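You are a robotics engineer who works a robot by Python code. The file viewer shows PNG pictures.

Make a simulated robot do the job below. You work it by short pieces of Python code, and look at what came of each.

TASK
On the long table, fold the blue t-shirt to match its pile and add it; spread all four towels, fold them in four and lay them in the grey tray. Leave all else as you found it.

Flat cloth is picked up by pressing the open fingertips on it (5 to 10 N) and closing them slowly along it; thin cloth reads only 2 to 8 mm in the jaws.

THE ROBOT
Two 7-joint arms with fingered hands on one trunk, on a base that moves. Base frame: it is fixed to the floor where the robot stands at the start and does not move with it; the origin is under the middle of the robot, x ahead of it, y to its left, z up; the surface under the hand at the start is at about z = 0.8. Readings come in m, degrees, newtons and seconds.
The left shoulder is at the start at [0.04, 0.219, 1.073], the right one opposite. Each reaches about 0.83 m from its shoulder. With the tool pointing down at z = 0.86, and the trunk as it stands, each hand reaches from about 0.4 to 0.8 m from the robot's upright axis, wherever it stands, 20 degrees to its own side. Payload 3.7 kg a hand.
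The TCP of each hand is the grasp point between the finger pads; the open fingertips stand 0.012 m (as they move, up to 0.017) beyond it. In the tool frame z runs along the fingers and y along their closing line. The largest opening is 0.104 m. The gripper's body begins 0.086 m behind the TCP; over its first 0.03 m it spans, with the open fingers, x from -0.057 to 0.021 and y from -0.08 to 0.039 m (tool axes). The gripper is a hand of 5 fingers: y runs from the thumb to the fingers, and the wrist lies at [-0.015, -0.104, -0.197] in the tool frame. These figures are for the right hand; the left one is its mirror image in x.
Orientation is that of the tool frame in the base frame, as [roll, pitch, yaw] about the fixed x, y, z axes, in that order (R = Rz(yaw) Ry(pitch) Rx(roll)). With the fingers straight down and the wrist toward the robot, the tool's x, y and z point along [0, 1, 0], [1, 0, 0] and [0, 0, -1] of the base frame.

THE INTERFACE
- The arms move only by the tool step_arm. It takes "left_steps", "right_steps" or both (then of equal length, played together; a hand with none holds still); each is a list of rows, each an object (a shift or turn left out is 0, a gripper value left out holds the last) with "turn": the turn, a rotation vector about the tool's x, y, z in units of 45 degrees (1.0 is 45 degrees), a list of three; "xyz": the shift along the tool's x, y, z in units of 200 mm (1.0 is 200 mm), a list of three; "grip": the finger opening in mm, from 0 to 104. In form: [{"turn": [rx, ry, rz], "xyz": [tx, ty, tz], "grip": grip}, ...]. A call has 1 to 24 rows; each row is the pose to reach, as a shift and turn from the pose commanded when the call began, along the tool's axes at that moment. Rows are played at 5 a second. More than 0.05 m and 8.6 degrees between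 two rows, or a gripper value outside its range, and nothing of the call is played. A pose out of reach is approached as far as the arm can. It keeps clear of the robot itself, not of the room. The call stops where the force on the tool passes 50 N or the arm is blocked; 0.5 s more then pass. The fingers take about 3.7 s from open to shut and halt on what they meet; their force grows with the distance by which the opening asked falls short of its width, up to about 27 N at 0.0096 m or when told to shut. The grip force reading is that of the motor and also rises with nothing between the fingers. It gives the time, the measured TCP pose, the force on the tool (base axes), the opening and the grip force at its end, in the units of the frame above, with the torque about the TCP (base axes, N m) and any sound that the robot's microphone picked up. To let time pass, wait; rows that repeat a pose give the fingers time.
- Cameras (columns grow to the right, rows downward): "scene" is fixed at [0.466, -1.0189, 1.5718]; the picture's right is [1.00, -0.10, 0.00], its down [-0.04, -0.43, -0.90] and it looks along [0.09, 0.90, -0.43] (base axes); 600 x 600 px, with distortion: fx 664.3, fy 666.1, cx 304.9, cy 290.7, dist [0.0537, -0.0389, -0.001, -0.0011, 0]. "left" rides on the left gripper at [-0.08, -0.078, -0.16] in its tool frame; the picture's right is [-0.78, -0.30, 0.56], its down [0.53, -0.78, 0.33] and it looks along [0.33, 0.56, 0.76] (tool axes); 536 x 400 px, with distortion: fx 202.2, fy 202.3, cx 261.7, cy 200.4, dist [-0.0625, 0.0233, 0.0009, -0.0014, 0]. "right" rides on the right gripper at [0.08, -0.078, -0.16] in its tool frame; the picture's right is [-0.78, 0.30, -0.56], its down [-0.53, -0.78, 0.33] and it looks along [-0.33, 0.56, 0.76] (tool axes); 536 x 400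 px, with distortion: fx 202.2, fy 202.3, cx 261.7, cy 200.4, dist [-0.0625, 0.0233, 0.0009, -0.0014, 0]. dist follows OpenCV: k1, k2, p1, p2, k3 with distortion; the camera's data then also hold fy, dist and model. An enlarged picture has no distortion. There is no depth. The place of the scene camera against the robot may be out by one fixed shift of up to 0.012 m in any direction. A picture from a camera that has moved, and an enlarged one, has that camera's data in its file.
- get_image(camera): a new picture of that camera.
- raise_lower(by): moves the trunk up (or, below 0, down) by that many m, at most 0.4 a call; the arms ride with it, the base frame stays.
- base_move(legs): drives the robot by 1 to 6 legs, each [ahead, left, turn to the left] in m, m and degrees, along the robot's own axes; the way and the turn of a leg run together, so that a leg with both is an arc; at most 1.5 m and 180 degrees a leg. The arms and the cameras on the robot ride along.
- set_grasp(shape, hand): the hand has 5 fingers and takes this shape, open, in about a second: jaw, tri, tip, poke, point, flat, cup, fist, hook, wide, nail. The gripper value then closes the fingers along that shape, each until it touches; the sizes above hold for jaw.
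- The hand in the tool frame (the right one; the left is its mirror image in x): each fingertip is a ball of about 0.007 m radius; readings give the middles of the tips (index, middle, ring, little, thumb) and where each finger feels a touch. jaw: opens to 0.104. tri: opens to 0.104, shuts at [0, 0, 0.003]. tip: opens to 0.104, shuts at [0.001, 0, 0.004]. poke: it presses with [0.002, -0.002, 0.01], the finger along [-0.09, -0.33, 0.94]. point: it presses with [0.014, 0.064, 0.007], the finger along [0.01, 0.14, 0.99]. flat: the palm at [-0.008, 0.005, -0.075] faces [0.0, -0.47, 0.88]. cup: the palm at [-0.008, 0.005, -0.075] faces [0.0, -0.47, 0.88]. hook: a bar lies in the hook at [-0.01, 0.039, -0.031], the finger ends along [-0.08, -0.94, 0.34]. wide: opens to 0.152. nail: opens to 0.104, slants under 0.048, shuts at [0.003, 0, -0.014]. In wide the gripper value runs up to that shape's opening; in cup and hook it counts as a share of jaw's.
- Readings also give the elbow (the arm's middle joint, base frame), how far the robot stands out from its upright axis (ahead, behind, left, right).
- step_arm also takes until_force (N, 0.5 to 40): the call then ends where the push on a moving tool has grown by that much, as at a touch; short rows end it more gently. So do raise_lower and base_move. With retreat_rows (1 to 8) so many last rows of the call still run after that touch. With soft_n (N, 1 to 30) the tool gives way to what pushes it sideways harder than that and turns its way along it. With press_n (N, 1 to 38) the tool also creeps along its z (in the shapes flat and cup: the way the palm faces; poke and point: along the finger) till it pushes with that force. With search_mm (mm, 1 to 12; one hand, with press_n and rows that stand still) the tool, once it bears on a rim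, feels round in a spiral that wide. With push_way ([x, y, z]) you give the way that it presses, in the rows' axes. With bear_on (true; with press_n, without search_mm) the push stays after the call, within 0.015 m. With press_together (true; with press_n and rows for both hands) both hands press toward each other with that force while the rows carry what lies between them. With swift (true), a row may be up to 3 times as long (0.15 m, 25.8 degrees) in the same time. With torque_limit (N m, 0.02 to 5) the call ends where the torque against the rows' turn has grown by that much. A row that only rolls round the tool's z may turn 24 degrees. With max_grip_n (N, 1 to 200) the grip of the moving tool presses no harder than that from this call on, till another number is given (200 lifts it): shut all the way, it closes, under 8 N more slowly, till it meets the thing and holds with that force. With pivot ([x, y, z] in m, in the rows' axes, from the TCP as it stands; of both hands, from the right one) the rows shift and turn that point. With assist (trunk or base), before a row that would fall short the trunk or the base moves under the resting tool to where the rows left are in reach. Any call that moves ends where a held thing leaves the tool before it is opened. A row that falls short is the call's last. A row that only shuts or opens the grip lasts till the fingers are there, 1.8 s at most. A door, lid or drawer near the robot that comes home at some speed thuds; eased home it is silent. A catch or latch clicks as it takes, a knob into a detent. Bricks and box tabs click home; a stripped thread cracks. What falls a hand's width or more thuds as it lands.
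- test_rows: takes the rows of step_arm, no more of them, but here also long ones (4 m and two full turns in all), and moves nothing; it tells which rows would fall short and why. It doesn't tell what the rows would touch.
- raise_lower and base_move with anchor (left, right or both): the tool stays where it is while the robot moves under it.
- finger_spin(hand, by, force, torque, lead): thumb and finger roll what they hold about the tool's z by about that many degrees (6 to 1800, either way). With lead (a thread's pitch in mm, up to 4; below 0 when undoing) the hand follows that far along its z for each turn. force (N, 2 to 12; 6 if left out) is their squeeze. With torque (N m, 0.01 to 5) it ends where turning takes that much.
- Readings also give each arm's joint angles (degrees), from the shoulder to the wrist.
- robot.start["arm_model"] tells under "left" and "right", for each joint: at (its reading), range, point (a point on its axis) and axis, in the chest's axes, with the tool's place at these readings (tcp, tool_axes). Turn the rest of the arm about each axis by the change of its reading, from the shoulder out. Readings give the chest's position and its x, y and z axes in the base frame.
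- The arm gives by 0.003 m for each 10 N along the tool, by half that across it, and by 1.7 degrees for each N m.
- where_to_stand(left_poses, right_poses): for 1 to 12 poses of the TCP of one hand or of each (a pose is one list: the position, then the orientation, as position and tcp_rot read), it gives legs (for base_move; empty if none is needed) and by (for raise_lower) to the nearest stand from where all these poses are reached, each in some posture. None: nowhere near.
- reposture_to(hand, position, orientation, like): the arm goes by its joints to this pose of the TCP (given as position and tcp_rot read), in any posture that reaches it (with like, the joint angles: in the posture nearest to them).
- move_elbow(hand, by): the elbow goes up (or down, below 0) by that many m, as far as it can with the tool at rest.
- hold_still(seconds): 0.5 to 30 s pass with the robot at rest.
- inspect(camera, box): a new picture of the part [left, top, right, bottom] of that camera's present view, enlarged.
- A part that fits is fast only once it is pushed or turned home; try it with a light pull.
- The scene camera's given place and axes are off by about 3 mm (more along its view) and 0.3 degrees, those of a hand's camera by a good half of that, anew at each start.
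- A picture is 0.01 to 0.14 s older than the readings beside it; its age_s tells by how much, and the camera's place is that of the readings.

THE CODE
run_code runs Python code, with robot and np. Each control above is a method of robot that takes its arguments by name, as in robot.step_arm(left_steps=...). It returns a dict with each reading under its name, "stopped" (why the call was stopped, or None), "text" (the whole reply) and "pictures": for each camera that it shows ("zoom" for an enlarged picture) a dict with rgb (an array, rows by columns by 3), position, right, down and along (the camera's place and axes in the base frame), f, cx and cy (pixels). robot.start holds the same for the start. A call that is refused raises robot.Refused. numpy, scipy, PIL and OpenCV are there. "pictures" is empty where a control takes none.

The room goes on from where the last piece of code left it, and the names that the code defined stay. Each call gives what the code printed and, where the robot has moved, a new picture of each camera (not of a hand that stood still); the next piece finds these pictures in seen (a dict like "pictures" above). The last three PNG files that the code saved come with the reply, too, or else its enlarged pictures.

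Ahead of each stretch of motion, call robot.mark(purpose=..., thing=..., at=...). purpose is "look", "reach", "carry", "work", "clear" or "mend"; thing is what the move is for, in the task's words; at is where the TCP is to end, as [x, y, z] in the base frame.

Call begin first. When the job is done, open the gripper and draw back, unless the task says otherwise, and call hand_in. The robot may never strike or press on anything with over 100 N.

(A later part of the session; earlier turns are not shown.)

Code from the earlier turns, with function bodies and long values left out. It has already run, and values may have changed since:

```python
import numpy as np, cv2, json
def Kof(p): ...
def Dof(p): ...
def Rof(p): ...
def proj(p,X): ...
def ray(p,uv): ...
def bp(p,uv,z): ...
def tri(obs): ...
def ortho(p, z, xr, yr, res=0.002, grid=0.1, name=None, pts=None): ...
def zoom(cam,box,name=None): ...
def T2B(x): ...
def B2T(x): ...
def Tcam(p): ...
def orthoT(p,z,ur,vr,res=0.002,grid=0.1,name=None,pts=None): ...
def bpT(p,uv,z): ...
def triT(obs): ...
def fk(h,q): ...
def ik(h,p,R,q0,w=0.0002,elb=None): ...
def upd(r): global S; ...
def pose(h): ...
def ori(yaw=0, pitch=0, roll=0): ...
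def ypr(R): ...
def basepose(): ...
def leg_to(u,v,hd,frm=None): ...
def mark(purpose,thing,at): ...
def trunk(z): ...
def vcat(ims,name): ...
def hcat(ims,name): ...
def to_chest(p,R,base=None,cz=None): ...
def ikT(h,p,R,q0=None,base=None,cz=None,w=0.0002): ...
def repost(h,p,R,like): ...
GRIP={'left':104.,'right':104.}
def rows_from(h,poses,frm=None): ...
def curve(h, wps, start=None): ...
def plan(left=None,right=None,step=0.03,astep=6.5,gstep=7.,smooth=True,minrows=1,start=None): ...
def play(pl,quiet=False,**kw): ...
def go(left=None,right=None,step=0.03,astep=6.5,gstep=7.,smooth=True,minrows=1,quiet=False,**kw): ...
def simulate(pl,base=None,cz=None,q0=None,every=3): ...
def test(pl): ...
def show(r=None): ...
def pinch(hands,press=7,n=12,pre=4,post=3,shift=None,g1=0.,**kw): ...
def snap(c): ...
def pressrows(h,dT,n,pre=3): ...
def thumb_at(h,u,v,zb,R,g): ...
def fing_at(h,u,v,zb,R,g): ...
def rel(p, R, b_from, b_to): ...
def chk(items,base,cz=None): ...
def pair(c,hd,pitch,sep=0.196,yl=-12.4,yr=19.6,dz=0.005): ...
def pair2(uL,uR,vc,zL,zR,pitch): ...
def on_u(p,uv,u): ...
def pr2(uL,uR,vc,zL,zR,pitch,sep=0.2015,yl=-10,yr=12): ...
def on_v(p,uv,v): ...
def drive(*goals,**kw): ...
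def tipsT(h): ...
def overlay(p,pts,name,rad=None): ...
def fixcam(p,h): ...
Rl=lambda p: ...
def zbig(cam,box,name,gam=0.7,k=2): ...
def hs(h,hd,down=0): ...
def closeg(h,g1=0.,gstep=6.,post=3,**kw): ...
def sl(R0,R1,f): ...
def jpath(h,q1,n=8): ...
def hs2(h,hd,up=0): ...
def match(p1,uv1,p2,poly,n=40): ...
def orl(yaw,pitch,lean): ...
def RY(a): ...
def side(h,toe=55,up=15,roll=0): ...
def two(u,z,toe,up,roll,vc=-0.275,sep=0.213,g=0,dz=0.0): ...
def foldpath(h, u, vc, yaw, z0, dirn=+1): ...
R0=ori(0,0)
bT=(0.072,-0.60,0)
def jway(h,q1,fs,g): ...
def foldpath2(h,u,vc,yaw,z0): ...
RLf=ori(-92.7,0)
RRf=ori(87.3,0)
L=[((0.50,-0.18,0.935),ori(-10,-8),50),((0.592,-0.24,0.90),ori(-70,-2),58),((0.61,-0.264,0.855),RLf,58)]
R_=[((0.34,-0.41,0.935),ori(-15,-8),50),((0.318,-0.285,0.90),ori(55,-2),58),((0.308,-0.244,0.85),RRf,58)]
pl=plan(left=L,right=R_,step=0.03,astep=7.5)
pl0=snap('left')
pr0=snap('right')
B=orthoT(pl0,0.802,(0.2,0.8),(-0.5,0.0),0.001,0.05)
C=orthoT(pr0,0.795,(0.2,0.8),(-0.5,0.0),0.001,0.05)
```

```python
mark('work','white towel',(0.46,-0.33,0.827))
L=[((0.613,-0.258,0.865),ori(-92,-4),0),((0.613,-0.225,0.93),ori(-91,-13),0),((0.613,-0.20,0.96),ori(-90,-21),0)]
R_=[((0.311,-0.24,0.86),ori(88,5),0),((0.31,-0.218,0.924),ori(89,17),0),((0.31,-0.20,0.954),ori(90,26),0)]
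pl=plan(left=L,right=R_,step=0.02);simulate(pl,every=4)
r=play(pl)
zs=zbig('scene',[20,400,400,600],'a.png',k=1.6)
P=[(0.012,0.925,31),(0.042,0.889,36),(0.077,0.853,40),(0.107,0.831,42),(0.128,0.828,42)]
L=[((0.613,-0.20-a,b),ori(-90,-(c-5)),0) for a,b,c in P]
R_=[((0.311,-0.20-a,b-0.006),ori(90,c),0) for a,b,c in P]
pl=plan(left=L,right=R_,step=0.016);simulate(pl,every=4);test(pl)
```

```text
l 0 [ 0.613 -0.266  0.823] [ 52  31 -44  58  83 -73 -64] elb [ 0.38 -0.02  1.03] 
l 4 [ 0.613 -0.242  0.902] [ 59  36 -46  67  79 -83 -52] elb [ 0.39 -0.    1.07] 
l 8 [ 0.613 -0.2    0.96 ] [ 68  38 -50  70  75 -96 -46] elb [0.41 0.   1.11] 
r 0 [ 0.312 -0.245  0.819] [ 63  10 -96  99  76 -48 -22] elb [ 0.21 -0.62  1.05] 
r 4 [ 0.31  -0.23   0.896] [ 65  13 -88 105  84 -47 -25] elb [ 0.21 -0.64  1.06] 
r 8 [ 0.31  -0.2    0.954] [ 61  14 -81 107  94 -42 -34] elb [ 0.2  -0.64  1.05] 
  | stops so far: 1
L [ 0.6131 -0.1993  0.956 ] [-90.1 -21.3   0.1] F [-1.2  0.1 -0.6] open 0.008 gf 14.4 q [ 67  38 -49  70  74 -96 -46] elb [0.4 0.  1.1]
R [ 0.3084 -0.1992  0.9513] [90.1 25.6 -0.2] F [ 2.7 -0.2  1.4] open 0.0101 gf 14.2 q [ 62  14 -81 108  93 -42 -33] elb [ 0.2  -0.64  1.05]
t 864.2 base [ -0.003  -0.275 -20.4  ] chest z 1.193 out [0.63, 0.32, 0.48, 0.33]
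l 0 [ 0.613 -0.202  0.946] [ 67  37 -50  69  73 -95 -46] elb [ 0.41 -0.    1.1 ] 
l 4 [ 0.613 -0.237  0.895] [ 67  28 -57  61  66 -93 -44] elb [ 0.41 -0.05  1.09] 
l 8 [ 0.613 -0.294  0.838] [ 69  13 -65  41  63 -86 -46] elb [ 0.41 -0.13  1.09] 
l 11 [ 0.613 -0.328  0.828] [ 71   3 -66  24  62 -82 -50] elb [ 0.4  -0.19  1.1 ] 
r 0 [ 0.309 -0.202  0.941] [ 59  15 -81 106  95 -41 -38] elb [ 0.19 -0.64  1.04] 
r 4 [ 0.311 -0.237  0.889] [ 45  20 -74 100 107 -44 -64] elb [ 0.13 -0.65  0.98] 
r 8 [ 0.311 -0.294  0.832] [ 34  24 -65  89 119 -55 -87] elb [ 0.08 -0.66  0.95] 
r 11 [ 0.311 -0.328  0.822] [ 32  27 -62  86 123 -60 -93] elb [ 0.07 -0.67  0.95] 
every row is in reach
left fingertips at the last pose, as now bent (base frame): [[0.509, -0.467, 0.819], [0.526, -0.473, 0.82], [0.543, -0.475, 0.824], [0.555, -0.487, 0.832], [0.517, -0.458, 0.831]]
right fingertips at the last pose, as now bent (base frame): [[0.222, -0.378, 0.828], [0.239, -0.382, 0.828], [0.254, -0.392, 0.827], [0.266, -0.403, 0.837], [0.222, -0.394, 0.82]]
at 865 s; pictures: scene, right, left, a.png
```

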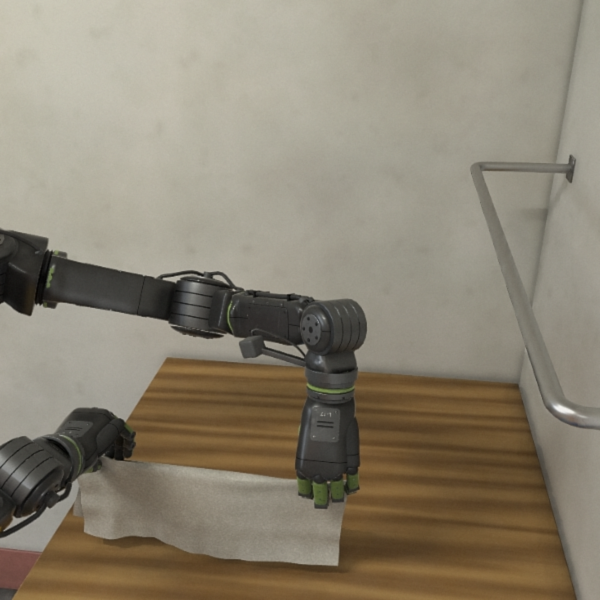

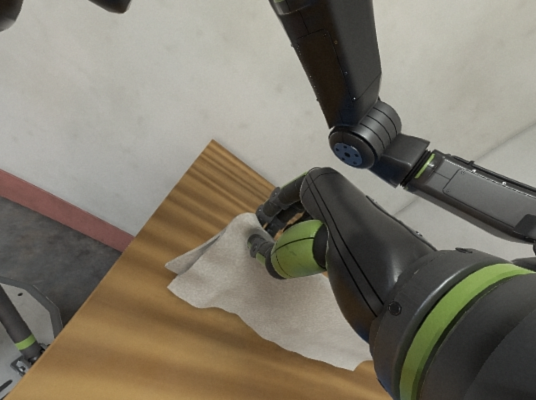

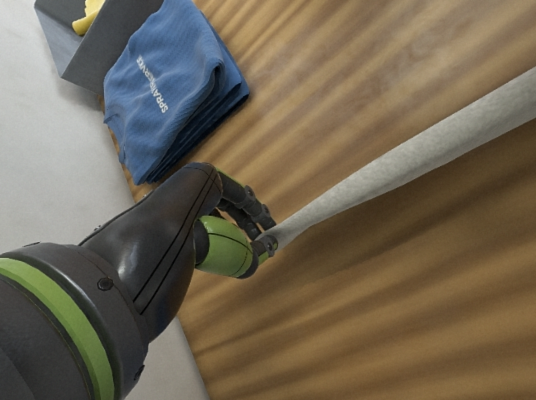

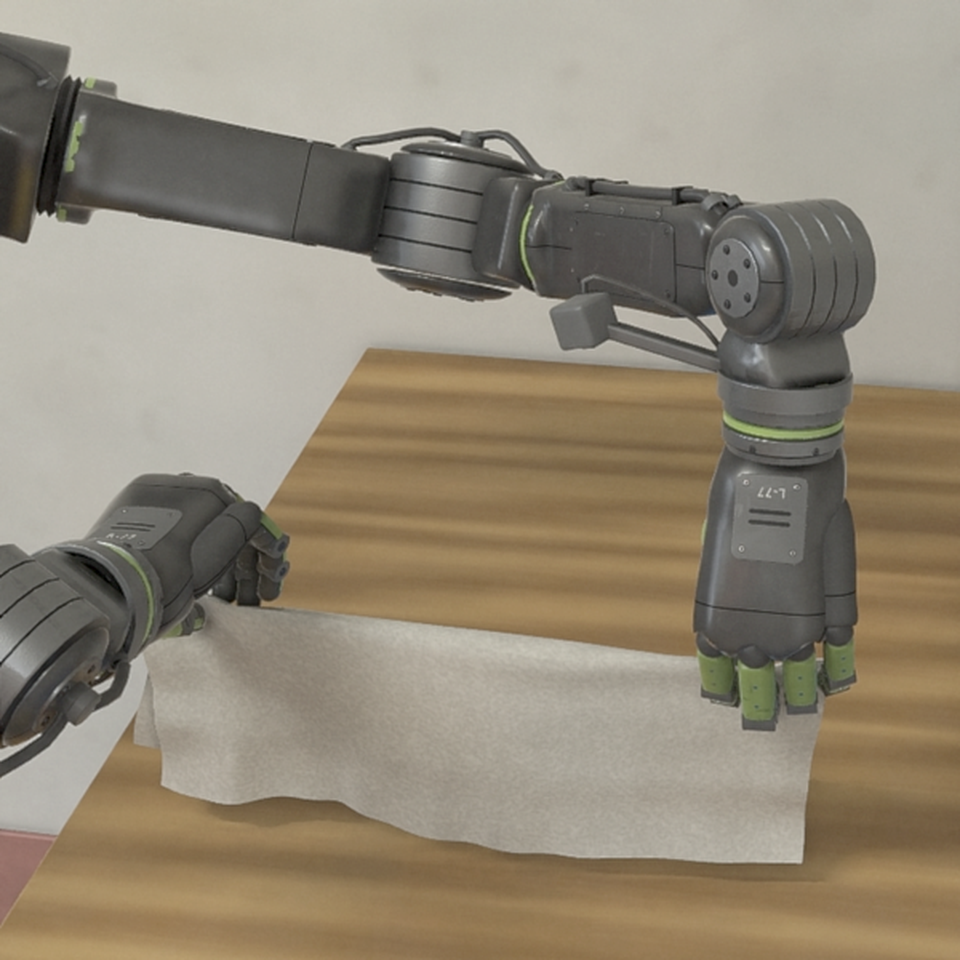

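```python
r=play(pl)
s1=snap('scene');pl0=snap('left');pr0=snap('right')
A=orthoT(fixcam(s1,'left'),0.806,(0.2,0.7),(-0.42,-0.12),0.0006,0.05)
B=orthoT(pl0,0.806,(0.2,0.7),(-0.42,-0.12),0.0006,0.05)
hcat([A,B],'a.png')
zs=zbig('scene',[40,480,380,600],'b.png',k=2)
```

```text
| stops so far: 1
L [ 0.6128 -0.327   0.8277] [-89.8 -36.9   0. ] F [-0.   0.1  0. ] open 0.008 gf 14.2 q [ 70   4 -62  27  58 -83 -49] elb [ 0.39 -0.18  1.09]
R [ 0.3113 -0.328   0.8216] [89.8 41.8  0.3] F [ 1.6 -0.4  1.7] open 0.0101 gf 13.5 q [ 34  27 -64  87 124 -58 -93] elb [ 0.07 -0.67  0.96]
t 868.2 base [ -0.003  -0.275 -20.4  ] chest z 1.1936 out [0.68, 0.32, 0.3, 0.42]
at 868 s; pictures: scene, right, left, a.png, b.png
```

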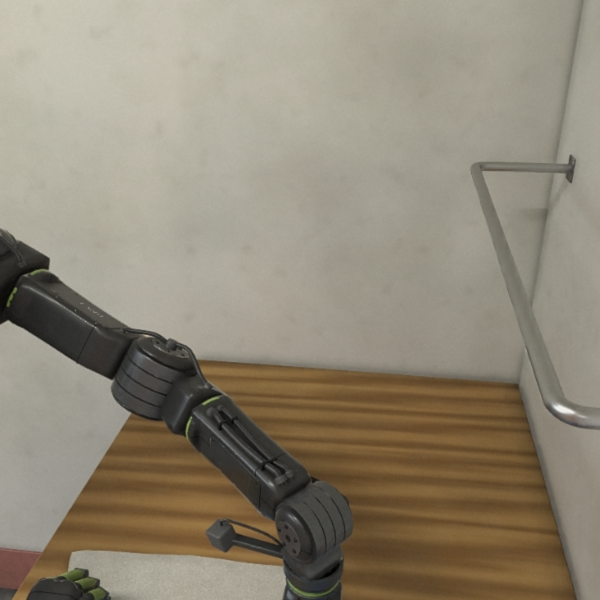

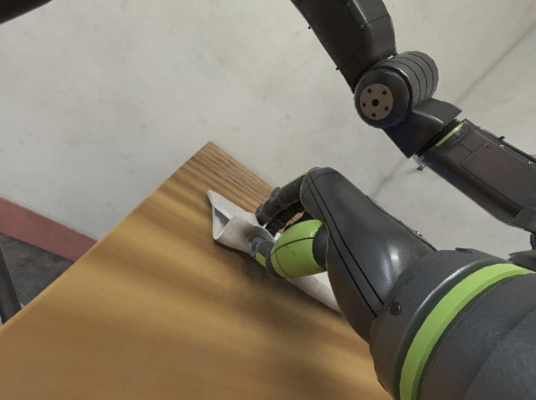

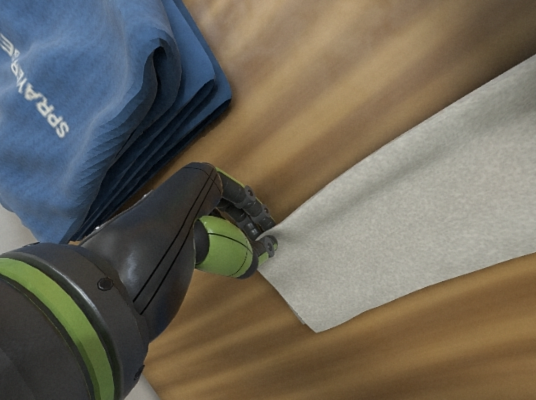

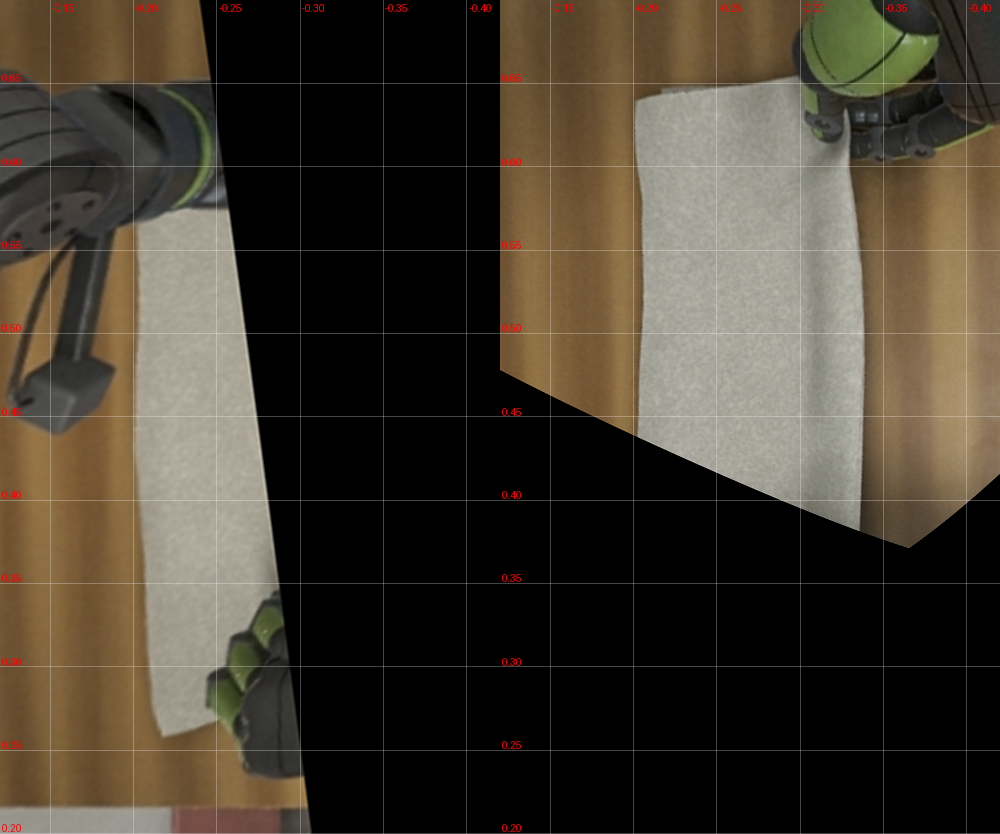

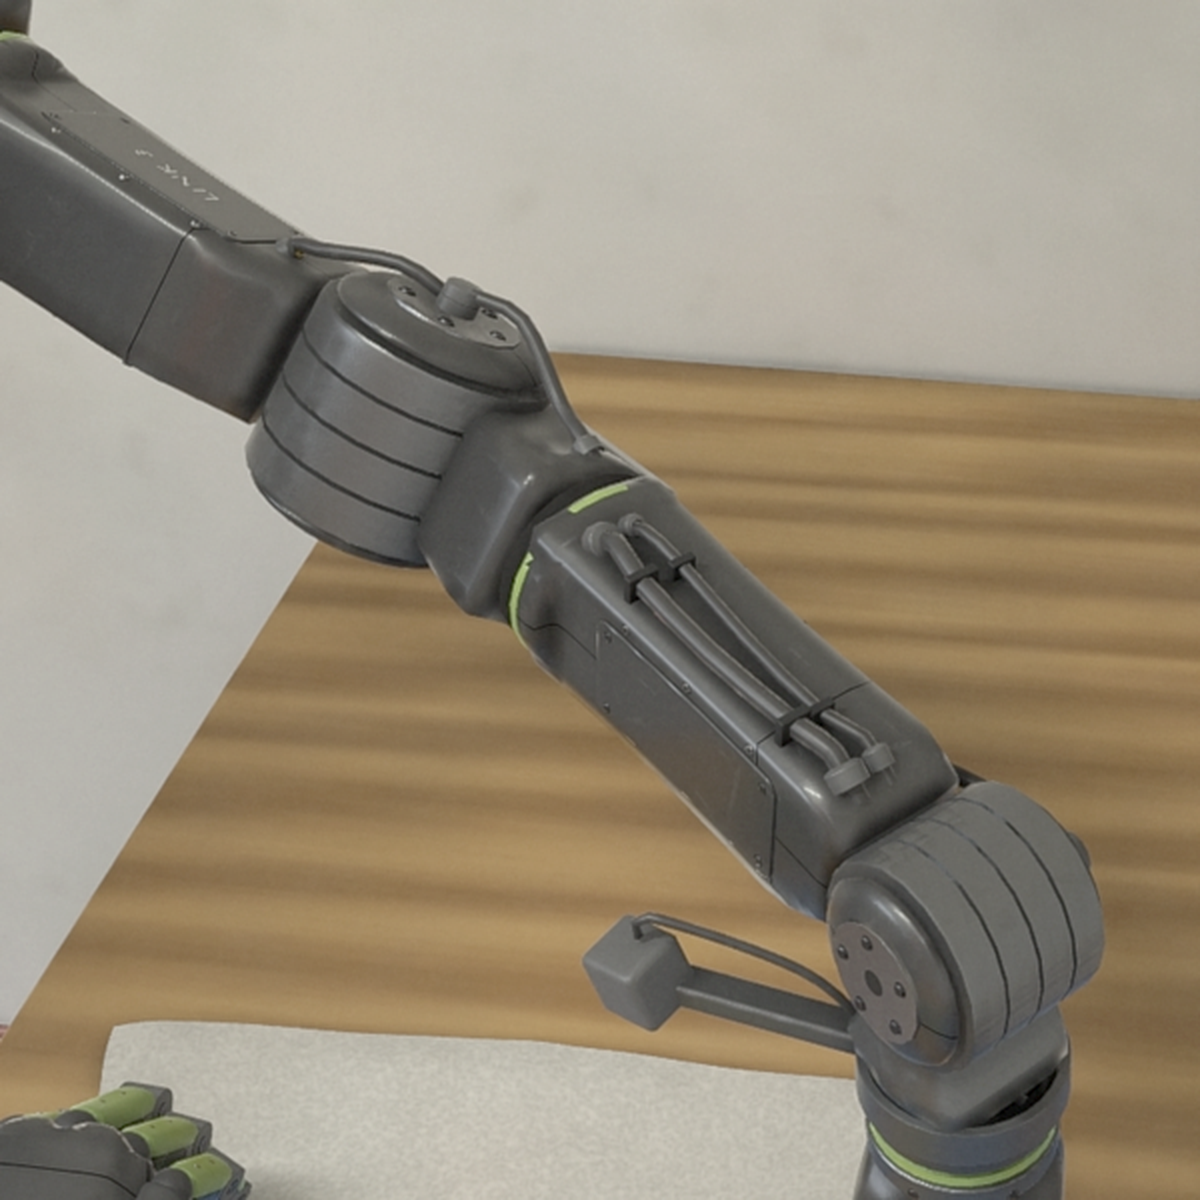

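```python
zr=zbig('right',[185,175,285,275],'a.png',k=1.6,gam=1.0)
```

```text
at 868 s; pictures: a.png
```

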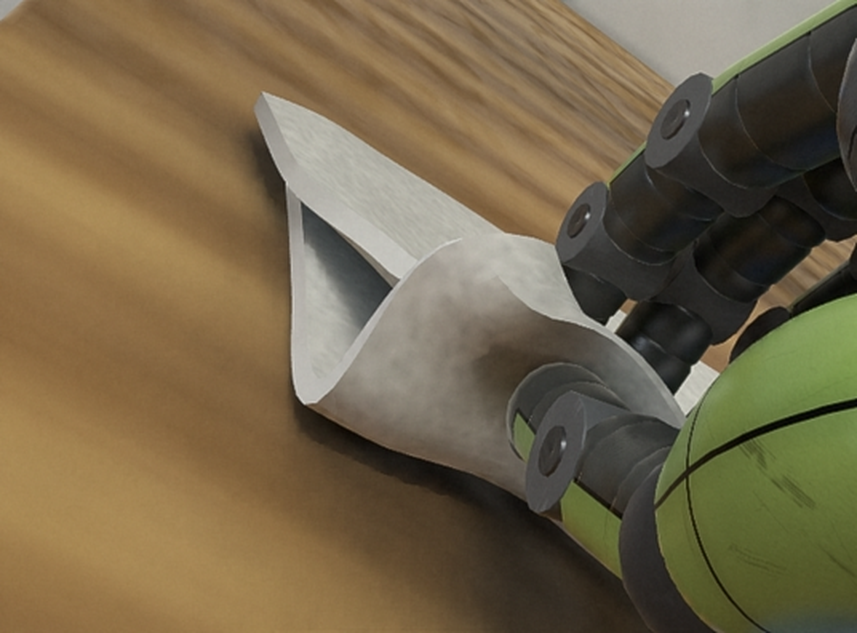

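```python
mark('clear','white towel',(0.6,-0.3,0.95))
GRIP['left']=8.;GRIP['right']=10.
L=[((0.613,-0.33,0.83),ori(-90,-35),26),((0.612,-0.35,0.835),ori(-90,-29),32),((0.608,-0.368,0.87),ori(-88,-18),38),((0.60,-0.31,0.95),ori(-82,-5),40)]
R_=[((0.311,-0.331,0.823),ori(90,42),26),((0.311,-0.351,0.828),ori(90,42),34),((0.313,-0.378,0.86),ori(87,34),42),((0.34,-0.35,0.925),ori(62,12),55)]
pl=plan(left=L,right=R_,step=0.02,gstep=5);simulate(pl,every=3)
r=play(pl,max_grip_n=200)
s1=snap('scene');pl0=snap('left');pr0=snap('right')
A=orthoT(fixcam(s1,'left'),0.808,(0.2,0.7),(-0.42,-0.12),0.0006,0.05)
B=orthoT(pl0,0.807,(0.2,0.7),(-0.42,-0.12),0.0006,0.05)
C=orthoT(pr0,0.80,(0.2,0.7),(-0.42,-0.12),0.0006,0.05)
hcat([A,B,C],'a.png')
```

```text
l 0 [ 0.613 -0.327  0.828] [ 70   3 -62  25  58 -83 -50] elb [ 0.4  -0.19  1.1 ] 
l 3 [ 0.613 -0.329  0.83 ] [ 70   4 -62  28  59 -83 -50] elb [ 0.4  -0.18  1.09] 
l 6 [ 0.609 -0.367  0.862] [ 67  11 -54  44  64 -81 -44] elb [ 0.4  -0.14  1.08] 
l 9 [ 0.603 -0.351  0.917] [ 64  22 -48  63  68 -82 -36] elb [ 0.41 -0.08  1.07] 
l 12 [ 0.6  -0.31  0.95] [ 60  31 -42  74  73 -83 -33] elb [ 0.4  -0.03  1.07] 
r 0 [ 0.311 -0.328  0.822] [ 34  27 -64  86 124 -59 -93] elb [ 0.07 -0.67  0.96] 
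r 3 [ 0.311 -0.33   0.823] [ 33  27 -64  86 124 -59 -93] elb [ 0.07 -0.67  0.96] 
r 6 [ 0.312 -0.376  0.853] [ 38  36 -63  95 122 -57 -84] elb [ 0.06 -0.71  0.99] 
r 9 [ 0.324 -0.373  0.899] [ 44  39 -64 114  90 -48 -39] elb [ 0.07 -0.73  1.02] 
r 12 [ 0.34  -0.35   0.925] [ 49  31 -64 120  66 -59  -7] elb [ 0.11 -0.71  1.02] 
  | stops so far: 1
L [ 0.6002 -0.3111  0.9505] [-82.1  -5.2  -0.1] F [0.2 0.1 0. ] open 0.0403 gf 0.0 q [ 61  31 -44  74  74 -82 -33] elb [ 0.4  -0.03  1.07]
R [ 0.3404 -0.3499  0.9249] [62.3 12.4 -0. ] F [1.3 0.  1.4] open 0.0542 gf 0.0 q [ 61  35 -77 120  68 -48  -2] elb [ 0.13 -0.73  1.06]
t 872.0 base [ -0.003  -0.275 -20.4  ] chest z 1.1941 out [0.65, 0.32, 0.45, 0.45]
at 872 s; pictures: scene, right, left, a.png
```

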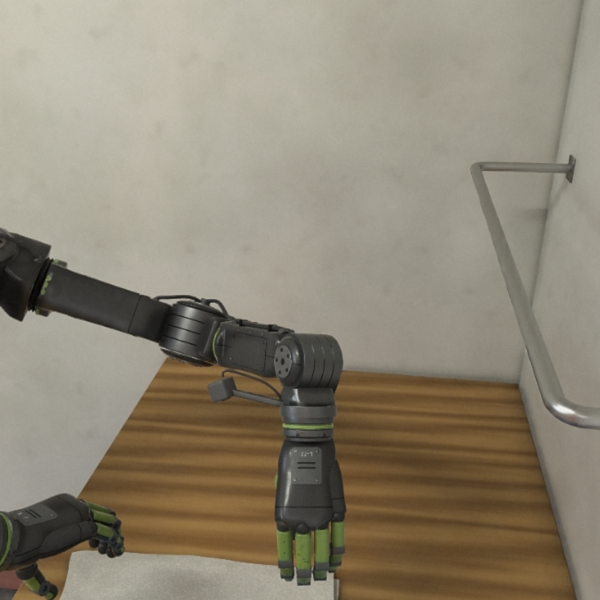

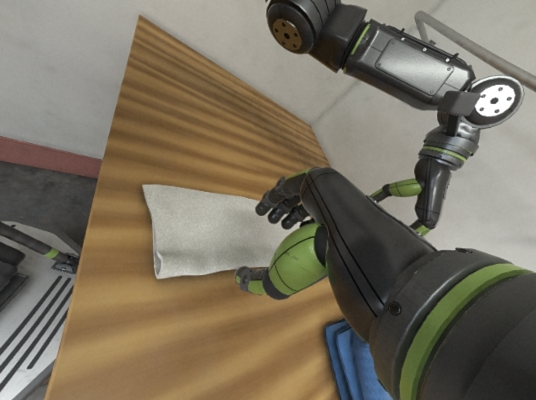

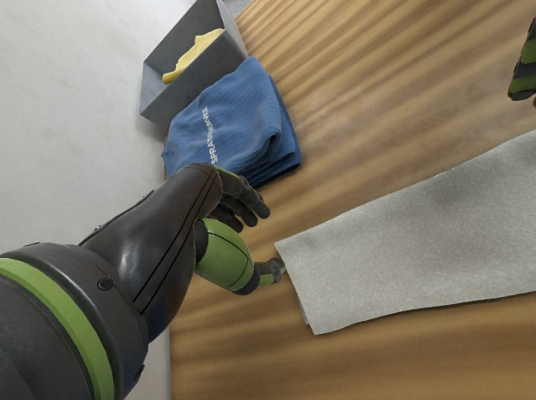

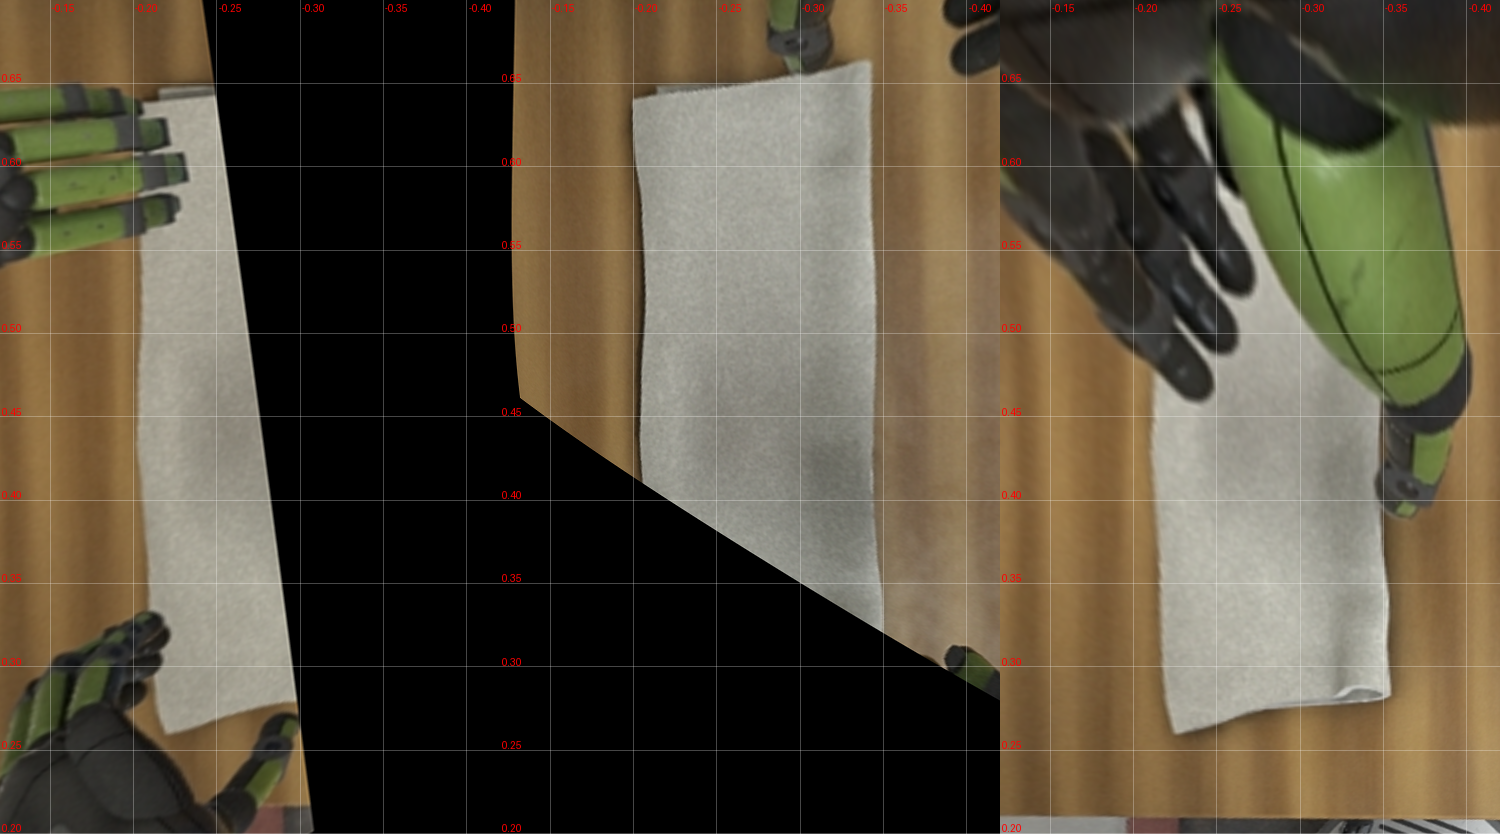

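```python
mark('reach','white towel',(0.479,-0.271,0.817))
L=[((0.60,-0.21,0.965),ori(-78,8),40),((0.595,-0.15,0.97),ori(-75,16),40)]
R_=[((0.42,-0.305,0.905),ori(25,3),74),((0.479,-0.271,0.855),R0,82)]
pl=plan(left=L,right=R_,step=0.025,astep=7,gstep=5.5)
simulate(pl,every=4);r=play(pl)
pr0=snap('right')
C=orthoT(pr0,0.80,(0.2,0.7),(-0.42,-0.12),0.0006,0.05,name='a.png')
```

```text
l 0 [ 0.6   -0.3    0.952] [ 60  33 -43  75  75 -82 -33] elb [ 0.4  -0.02  1.07] 
l 4 [ 0.6   -0.237  0.962] [ 51  44 -34  83  83 -77 -37] elb [0.37 0.05 1.06] 
l 8 [ 0.597 -0.169  0.969] [ 38  54 -22  87  94 -72 -45] elb [0.33 0.11 1.05] 
l 10 [ 0.595 -0.15   0.97 ] [ 34  56 -18  87  98 -70 -48] elb [0.31 0.12 1.05] 
r 0 [ 0.348 -0.346  0.925] [ 60  33 -77 120  63 -50   4] elb [ 0.13 -0.72  1.06] 
r 4 [ 0.397 -0.318  0.913] [ 58  18 -75 113  40 -68  34] elb [ 0.18 -0.66  1.04] 
r 8 [ 0.459 -0.283  0.876] [ 56   0 -77  93  25 -80  56] elb [ 0.22 -0.57  1.02] 
r 10 [ 0.479 -0.271  0.855] [ 55  -6 -78  83  21 -81  61] elb [ 0.22 -0.53  1.02] 
  | stops so far: 1
L [ 0.5955 -0.1492  0.9697] [-75.1  15.7  -0.3] F [0.3 0.6 0. ] open 0.0403 gf 0.0 q [ 35  58 -21  88 100 -68 -48] elb [0.31 0.13 1.06]
R [ 0.4788 -0.2722  0.8546] [-0.1 -0.1 -0.1] F [ 1.2  1.  -0.2] open 0.0826 gf 0.2 q [ 60  -4 -84  84  26 -79  67] elb [ 0.23 -0.55  1.04]
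t 875.2 base [ -0.003  -0.275 -20.4  ] chest z 1.1942 out [0.58, 0.32, 0.56, 0.27]
at 875 s; pictures: scene, right, left, a.png
```

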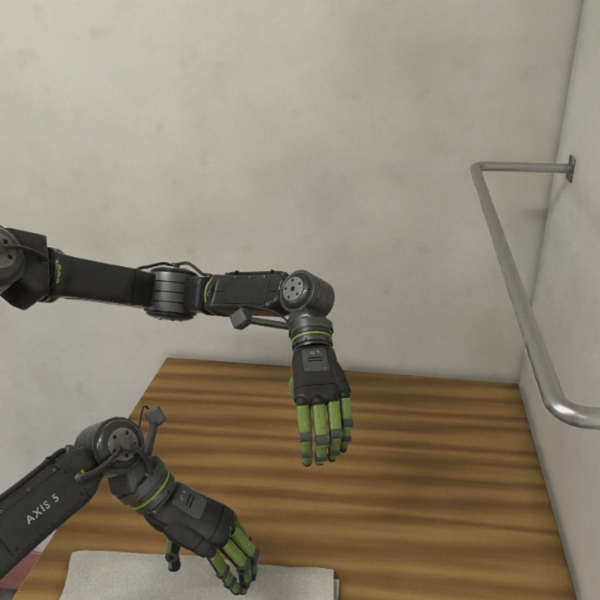

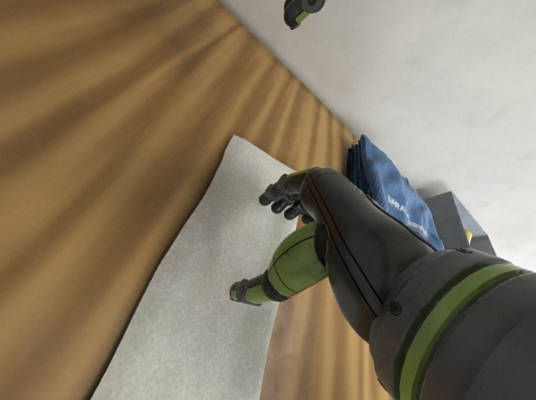

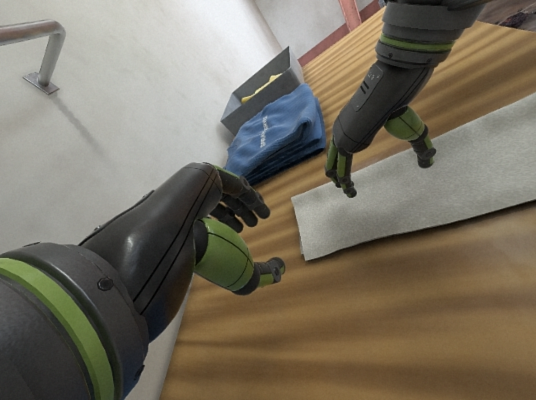

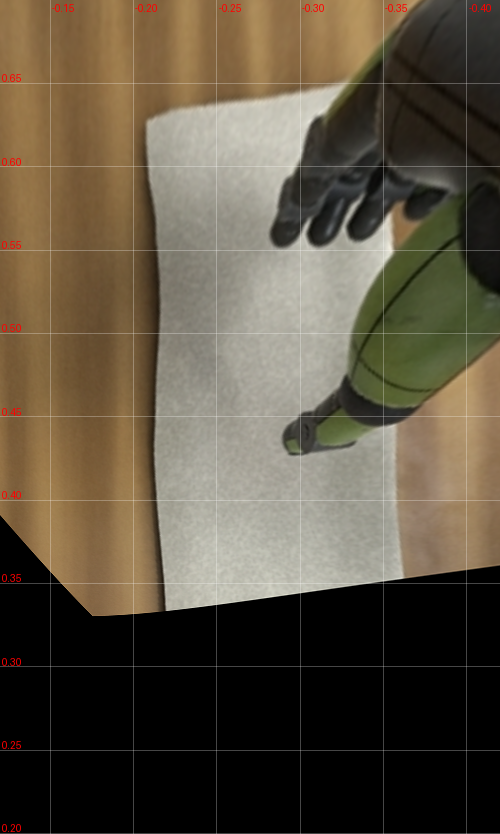

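```python
r=go(right=[((0.475,-0.28,0.818),R0,82)],step=0.012,quiet=True)
r=pinch(['right'],press=7,n=15,max_grip_n=13)
zr=zbig('right',[130,100,400,400],'b.png',k=1.5,gam=1)
zl=zbig('left',[270,90,536,290],'c.png',k=1.5,gam=1)
pr0=snap('right');s1=snap('scene')
C=orthoT(pr0,0.80,(0.2,0.7),(-0.42,-0.12),0.0006,0.05)
A=orthoT(fixcam(s1,'right'),0.80,(0.2,0.7),(-0.42,-0.12),0.0006,0.05)
hcat([A,C],'a.png')
```

```text
| left_mean force: [0.3, 0.04, -0.08]
  | right_mean force: [1.18, 0.82, 5.79]
  | stops so far: 1
L [ 0.5952 -0.1495  0.97  ] [-75.1  15.8  -0.2] F [0.3 0.3 0. ] open 0.0403 gf 0.0 q [ 35  58 -21  87 100 -69 -48] elb [0.31 0.13 1.06]
R [ 0.4753 -0.2796  0.8076] [-0.   0.2 -0. ] F [0.7 1.3 6.4] open 0.0213 gf 13.0 q [ 59  -3 -90  80  24 -72  71] elb [ 0.23 -0.55  1.03]
t 883.3 base [ -0.003  -0.275 -20.4  ] chest z 1.1936 out [0.58, 0.32, 0.56, 0.27]
at 883 s; pictures: scene, right, b.png, c.png, a.png
```

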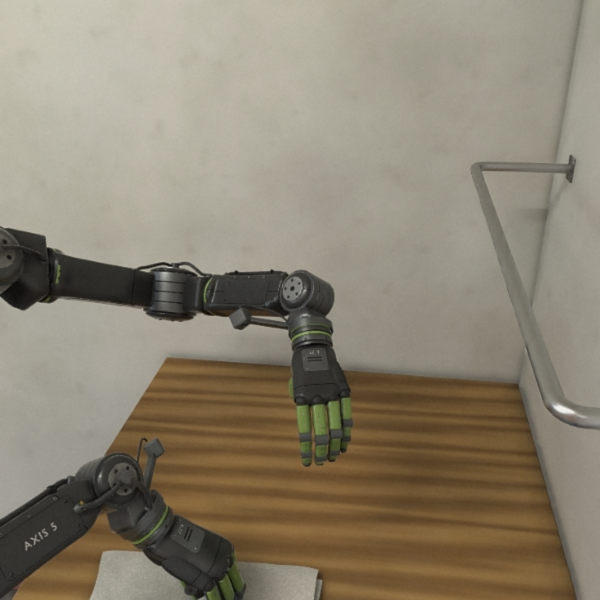

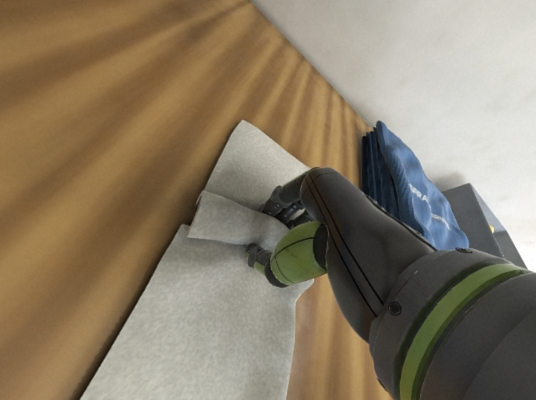

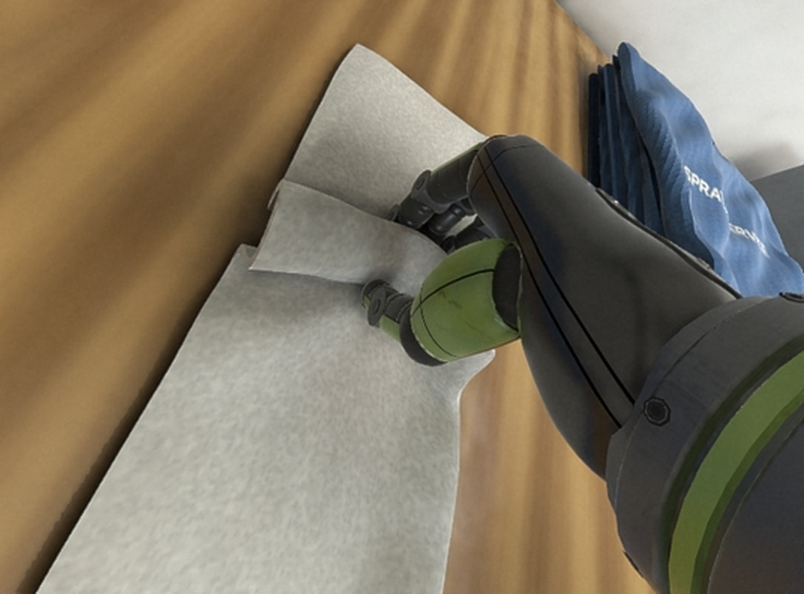

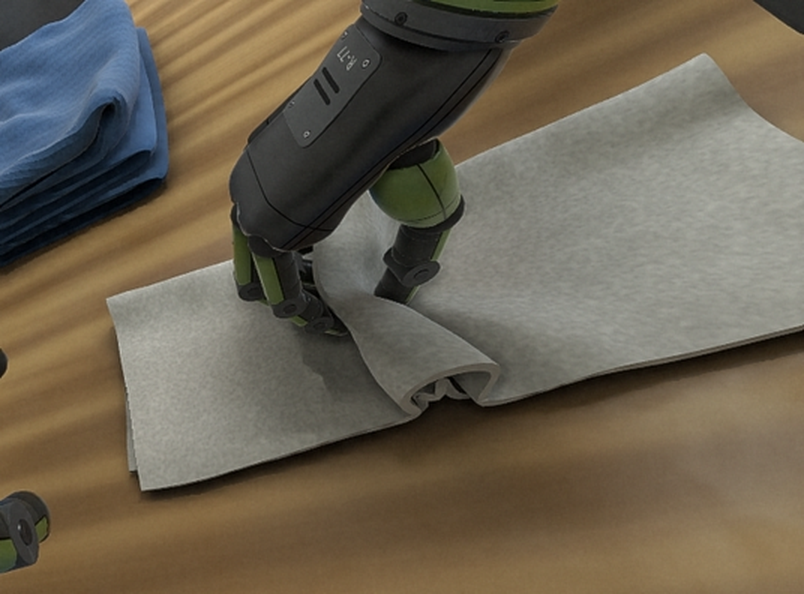

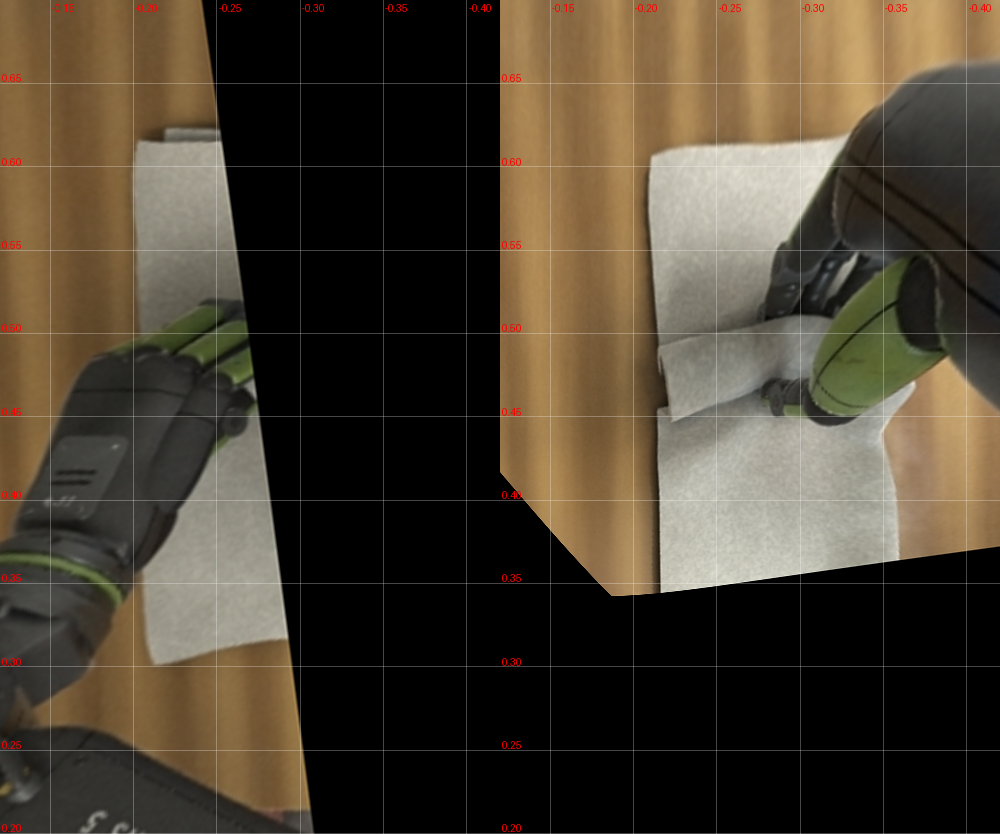

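```python
mark('work','white towel',(0.48,-0.29,1.03))
r=go(right=[((0.476,-0.28,0.90),ori(0,3),0),((0.48,-0.292,1.03),ori(0,12),0)],step=0.02)
zs=zbig('scene',[130,400,330,600],'a.png',k=1.3,gam=1)
zl=zbig('left',[270,0,536,220],'c.png',k=1.5,gam=1)
```

```text
| stops so far: 1
L [ 0.5955 -0.1494  0.9696] [-75.1  15.7  -0.3] F [ 0.4  0.1 -0.2] open 0.0403 gf 0.0 q [ 35  58 -21  88 100 -68 -48] elb [0.31 0.13 1.06]
R [ 0.4803 -0.2926  1.0262] [ 0.  11.8 -0.1] F [ 1.2  1.  -0.7] open 0.0136 gf 13.5 q [ 79   1 -79 101  34 -90  73] elb [ 0.26 -0.59  1.14]
t 886.3 base [ -0.003  -0.275 -20.4  ] chest z 1.1948 out [0.58, 0.32, 0.56, 0.27]
at 887 s; pictures: scene, right, a.png, c.png
```

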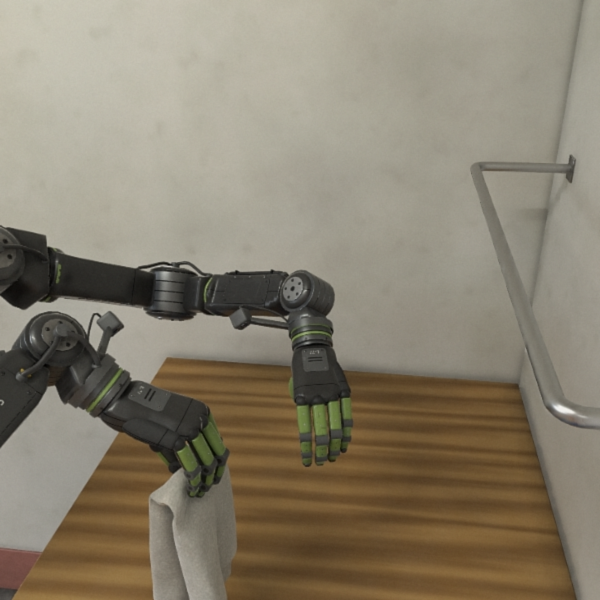

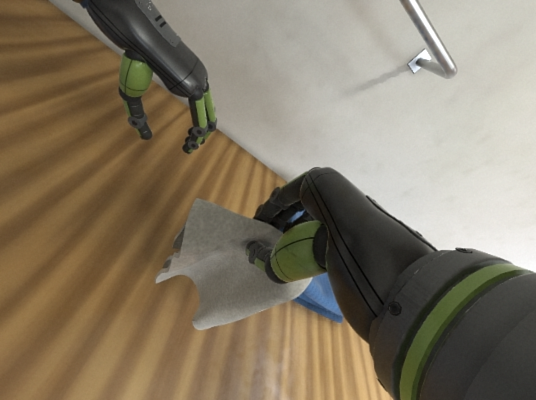

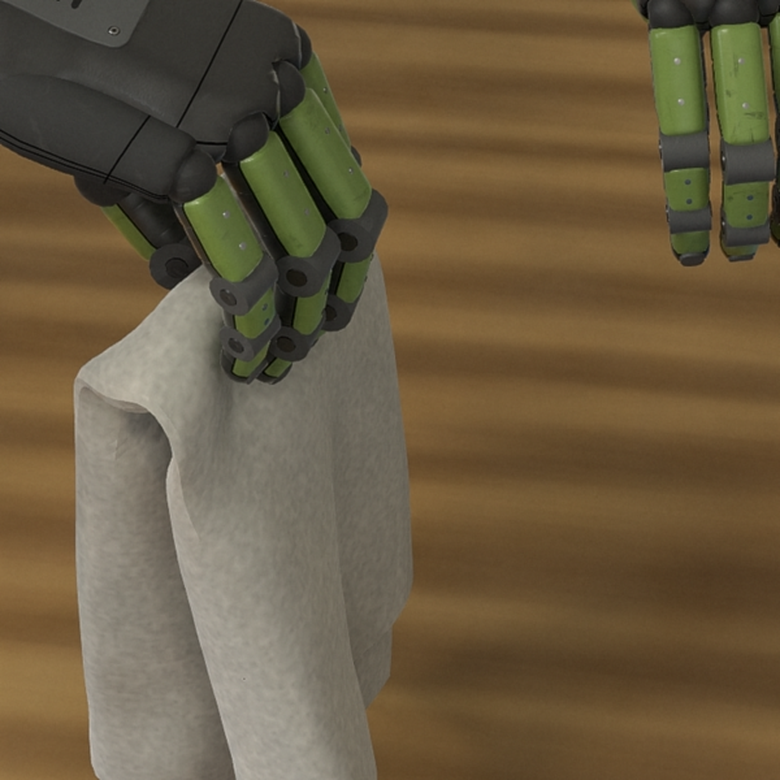

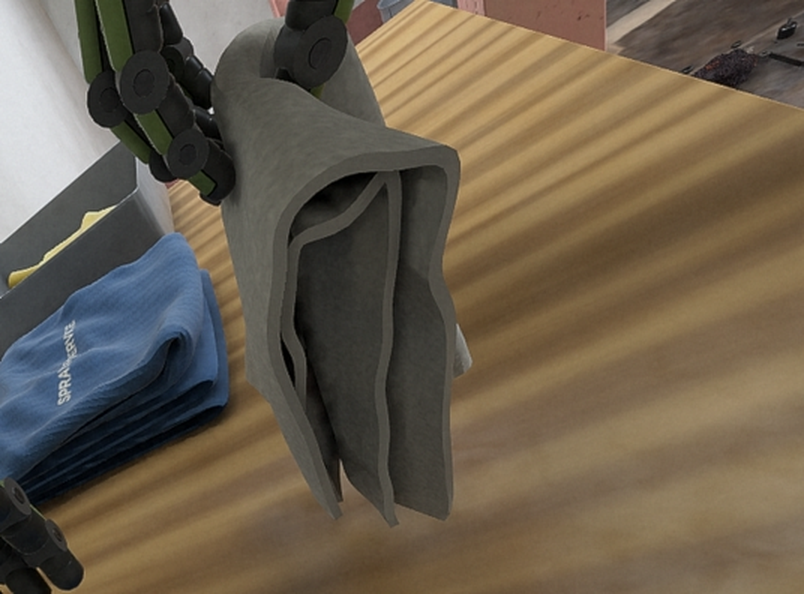

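```python
b0=basepose()
pc,Rc=rel((0.657,-0.87,1.125),ori(0,30),bT,b0)
mark('carry','white towel',(0.657,-0.87,1.125))
r=go(right=[((0.49,-0.50,1.095),ori(-10,22),0),(pc,Rc,0)],step=0.028,astep=7,quiet=True)
r=drive(bT)
zl=zbig('left',[260,0,400,110],'a.png',k=1.6,gam=0.9)
zr=zbig('right',[100,130,400,400],'b.png',k=1.6,gam=1)
print(np.round(proj(zl,T2B(np.array([pose('right')[0]-[0,0,d] for d in (0.1,0.15,0.18)])))*1.6))
```

```text
| stops so far: 1
L [ 0.589  -0.2759  0.9699] [-54.9  15.9   0.1] F [ 0.3 -0.1  0.3] open 0.0403 gf 0.1 q [ 35  58 -20  87 100 -68 -48] elb [ 0.23 -0.11  1.06]
R [ 0.655  -0.8727  1.1235] [-0.2 29.9  0.2] F [-0.1  0.7 -0.7] open 0.0133 gf 13.6 q [ 76  63 -63 115  37 -62  57] elb [ 0.27 -1.09  1.16]
t 893.6 base [ 0.073 -0.602  0.1  ] chest z 1.195 out [0.62, 0.32, 0.55, 0.57]
[[342. -52.]
 [393.  78.]
 [421. 148.]]
at 894 s; pictures: scene, right, left, a.png, b.png
```

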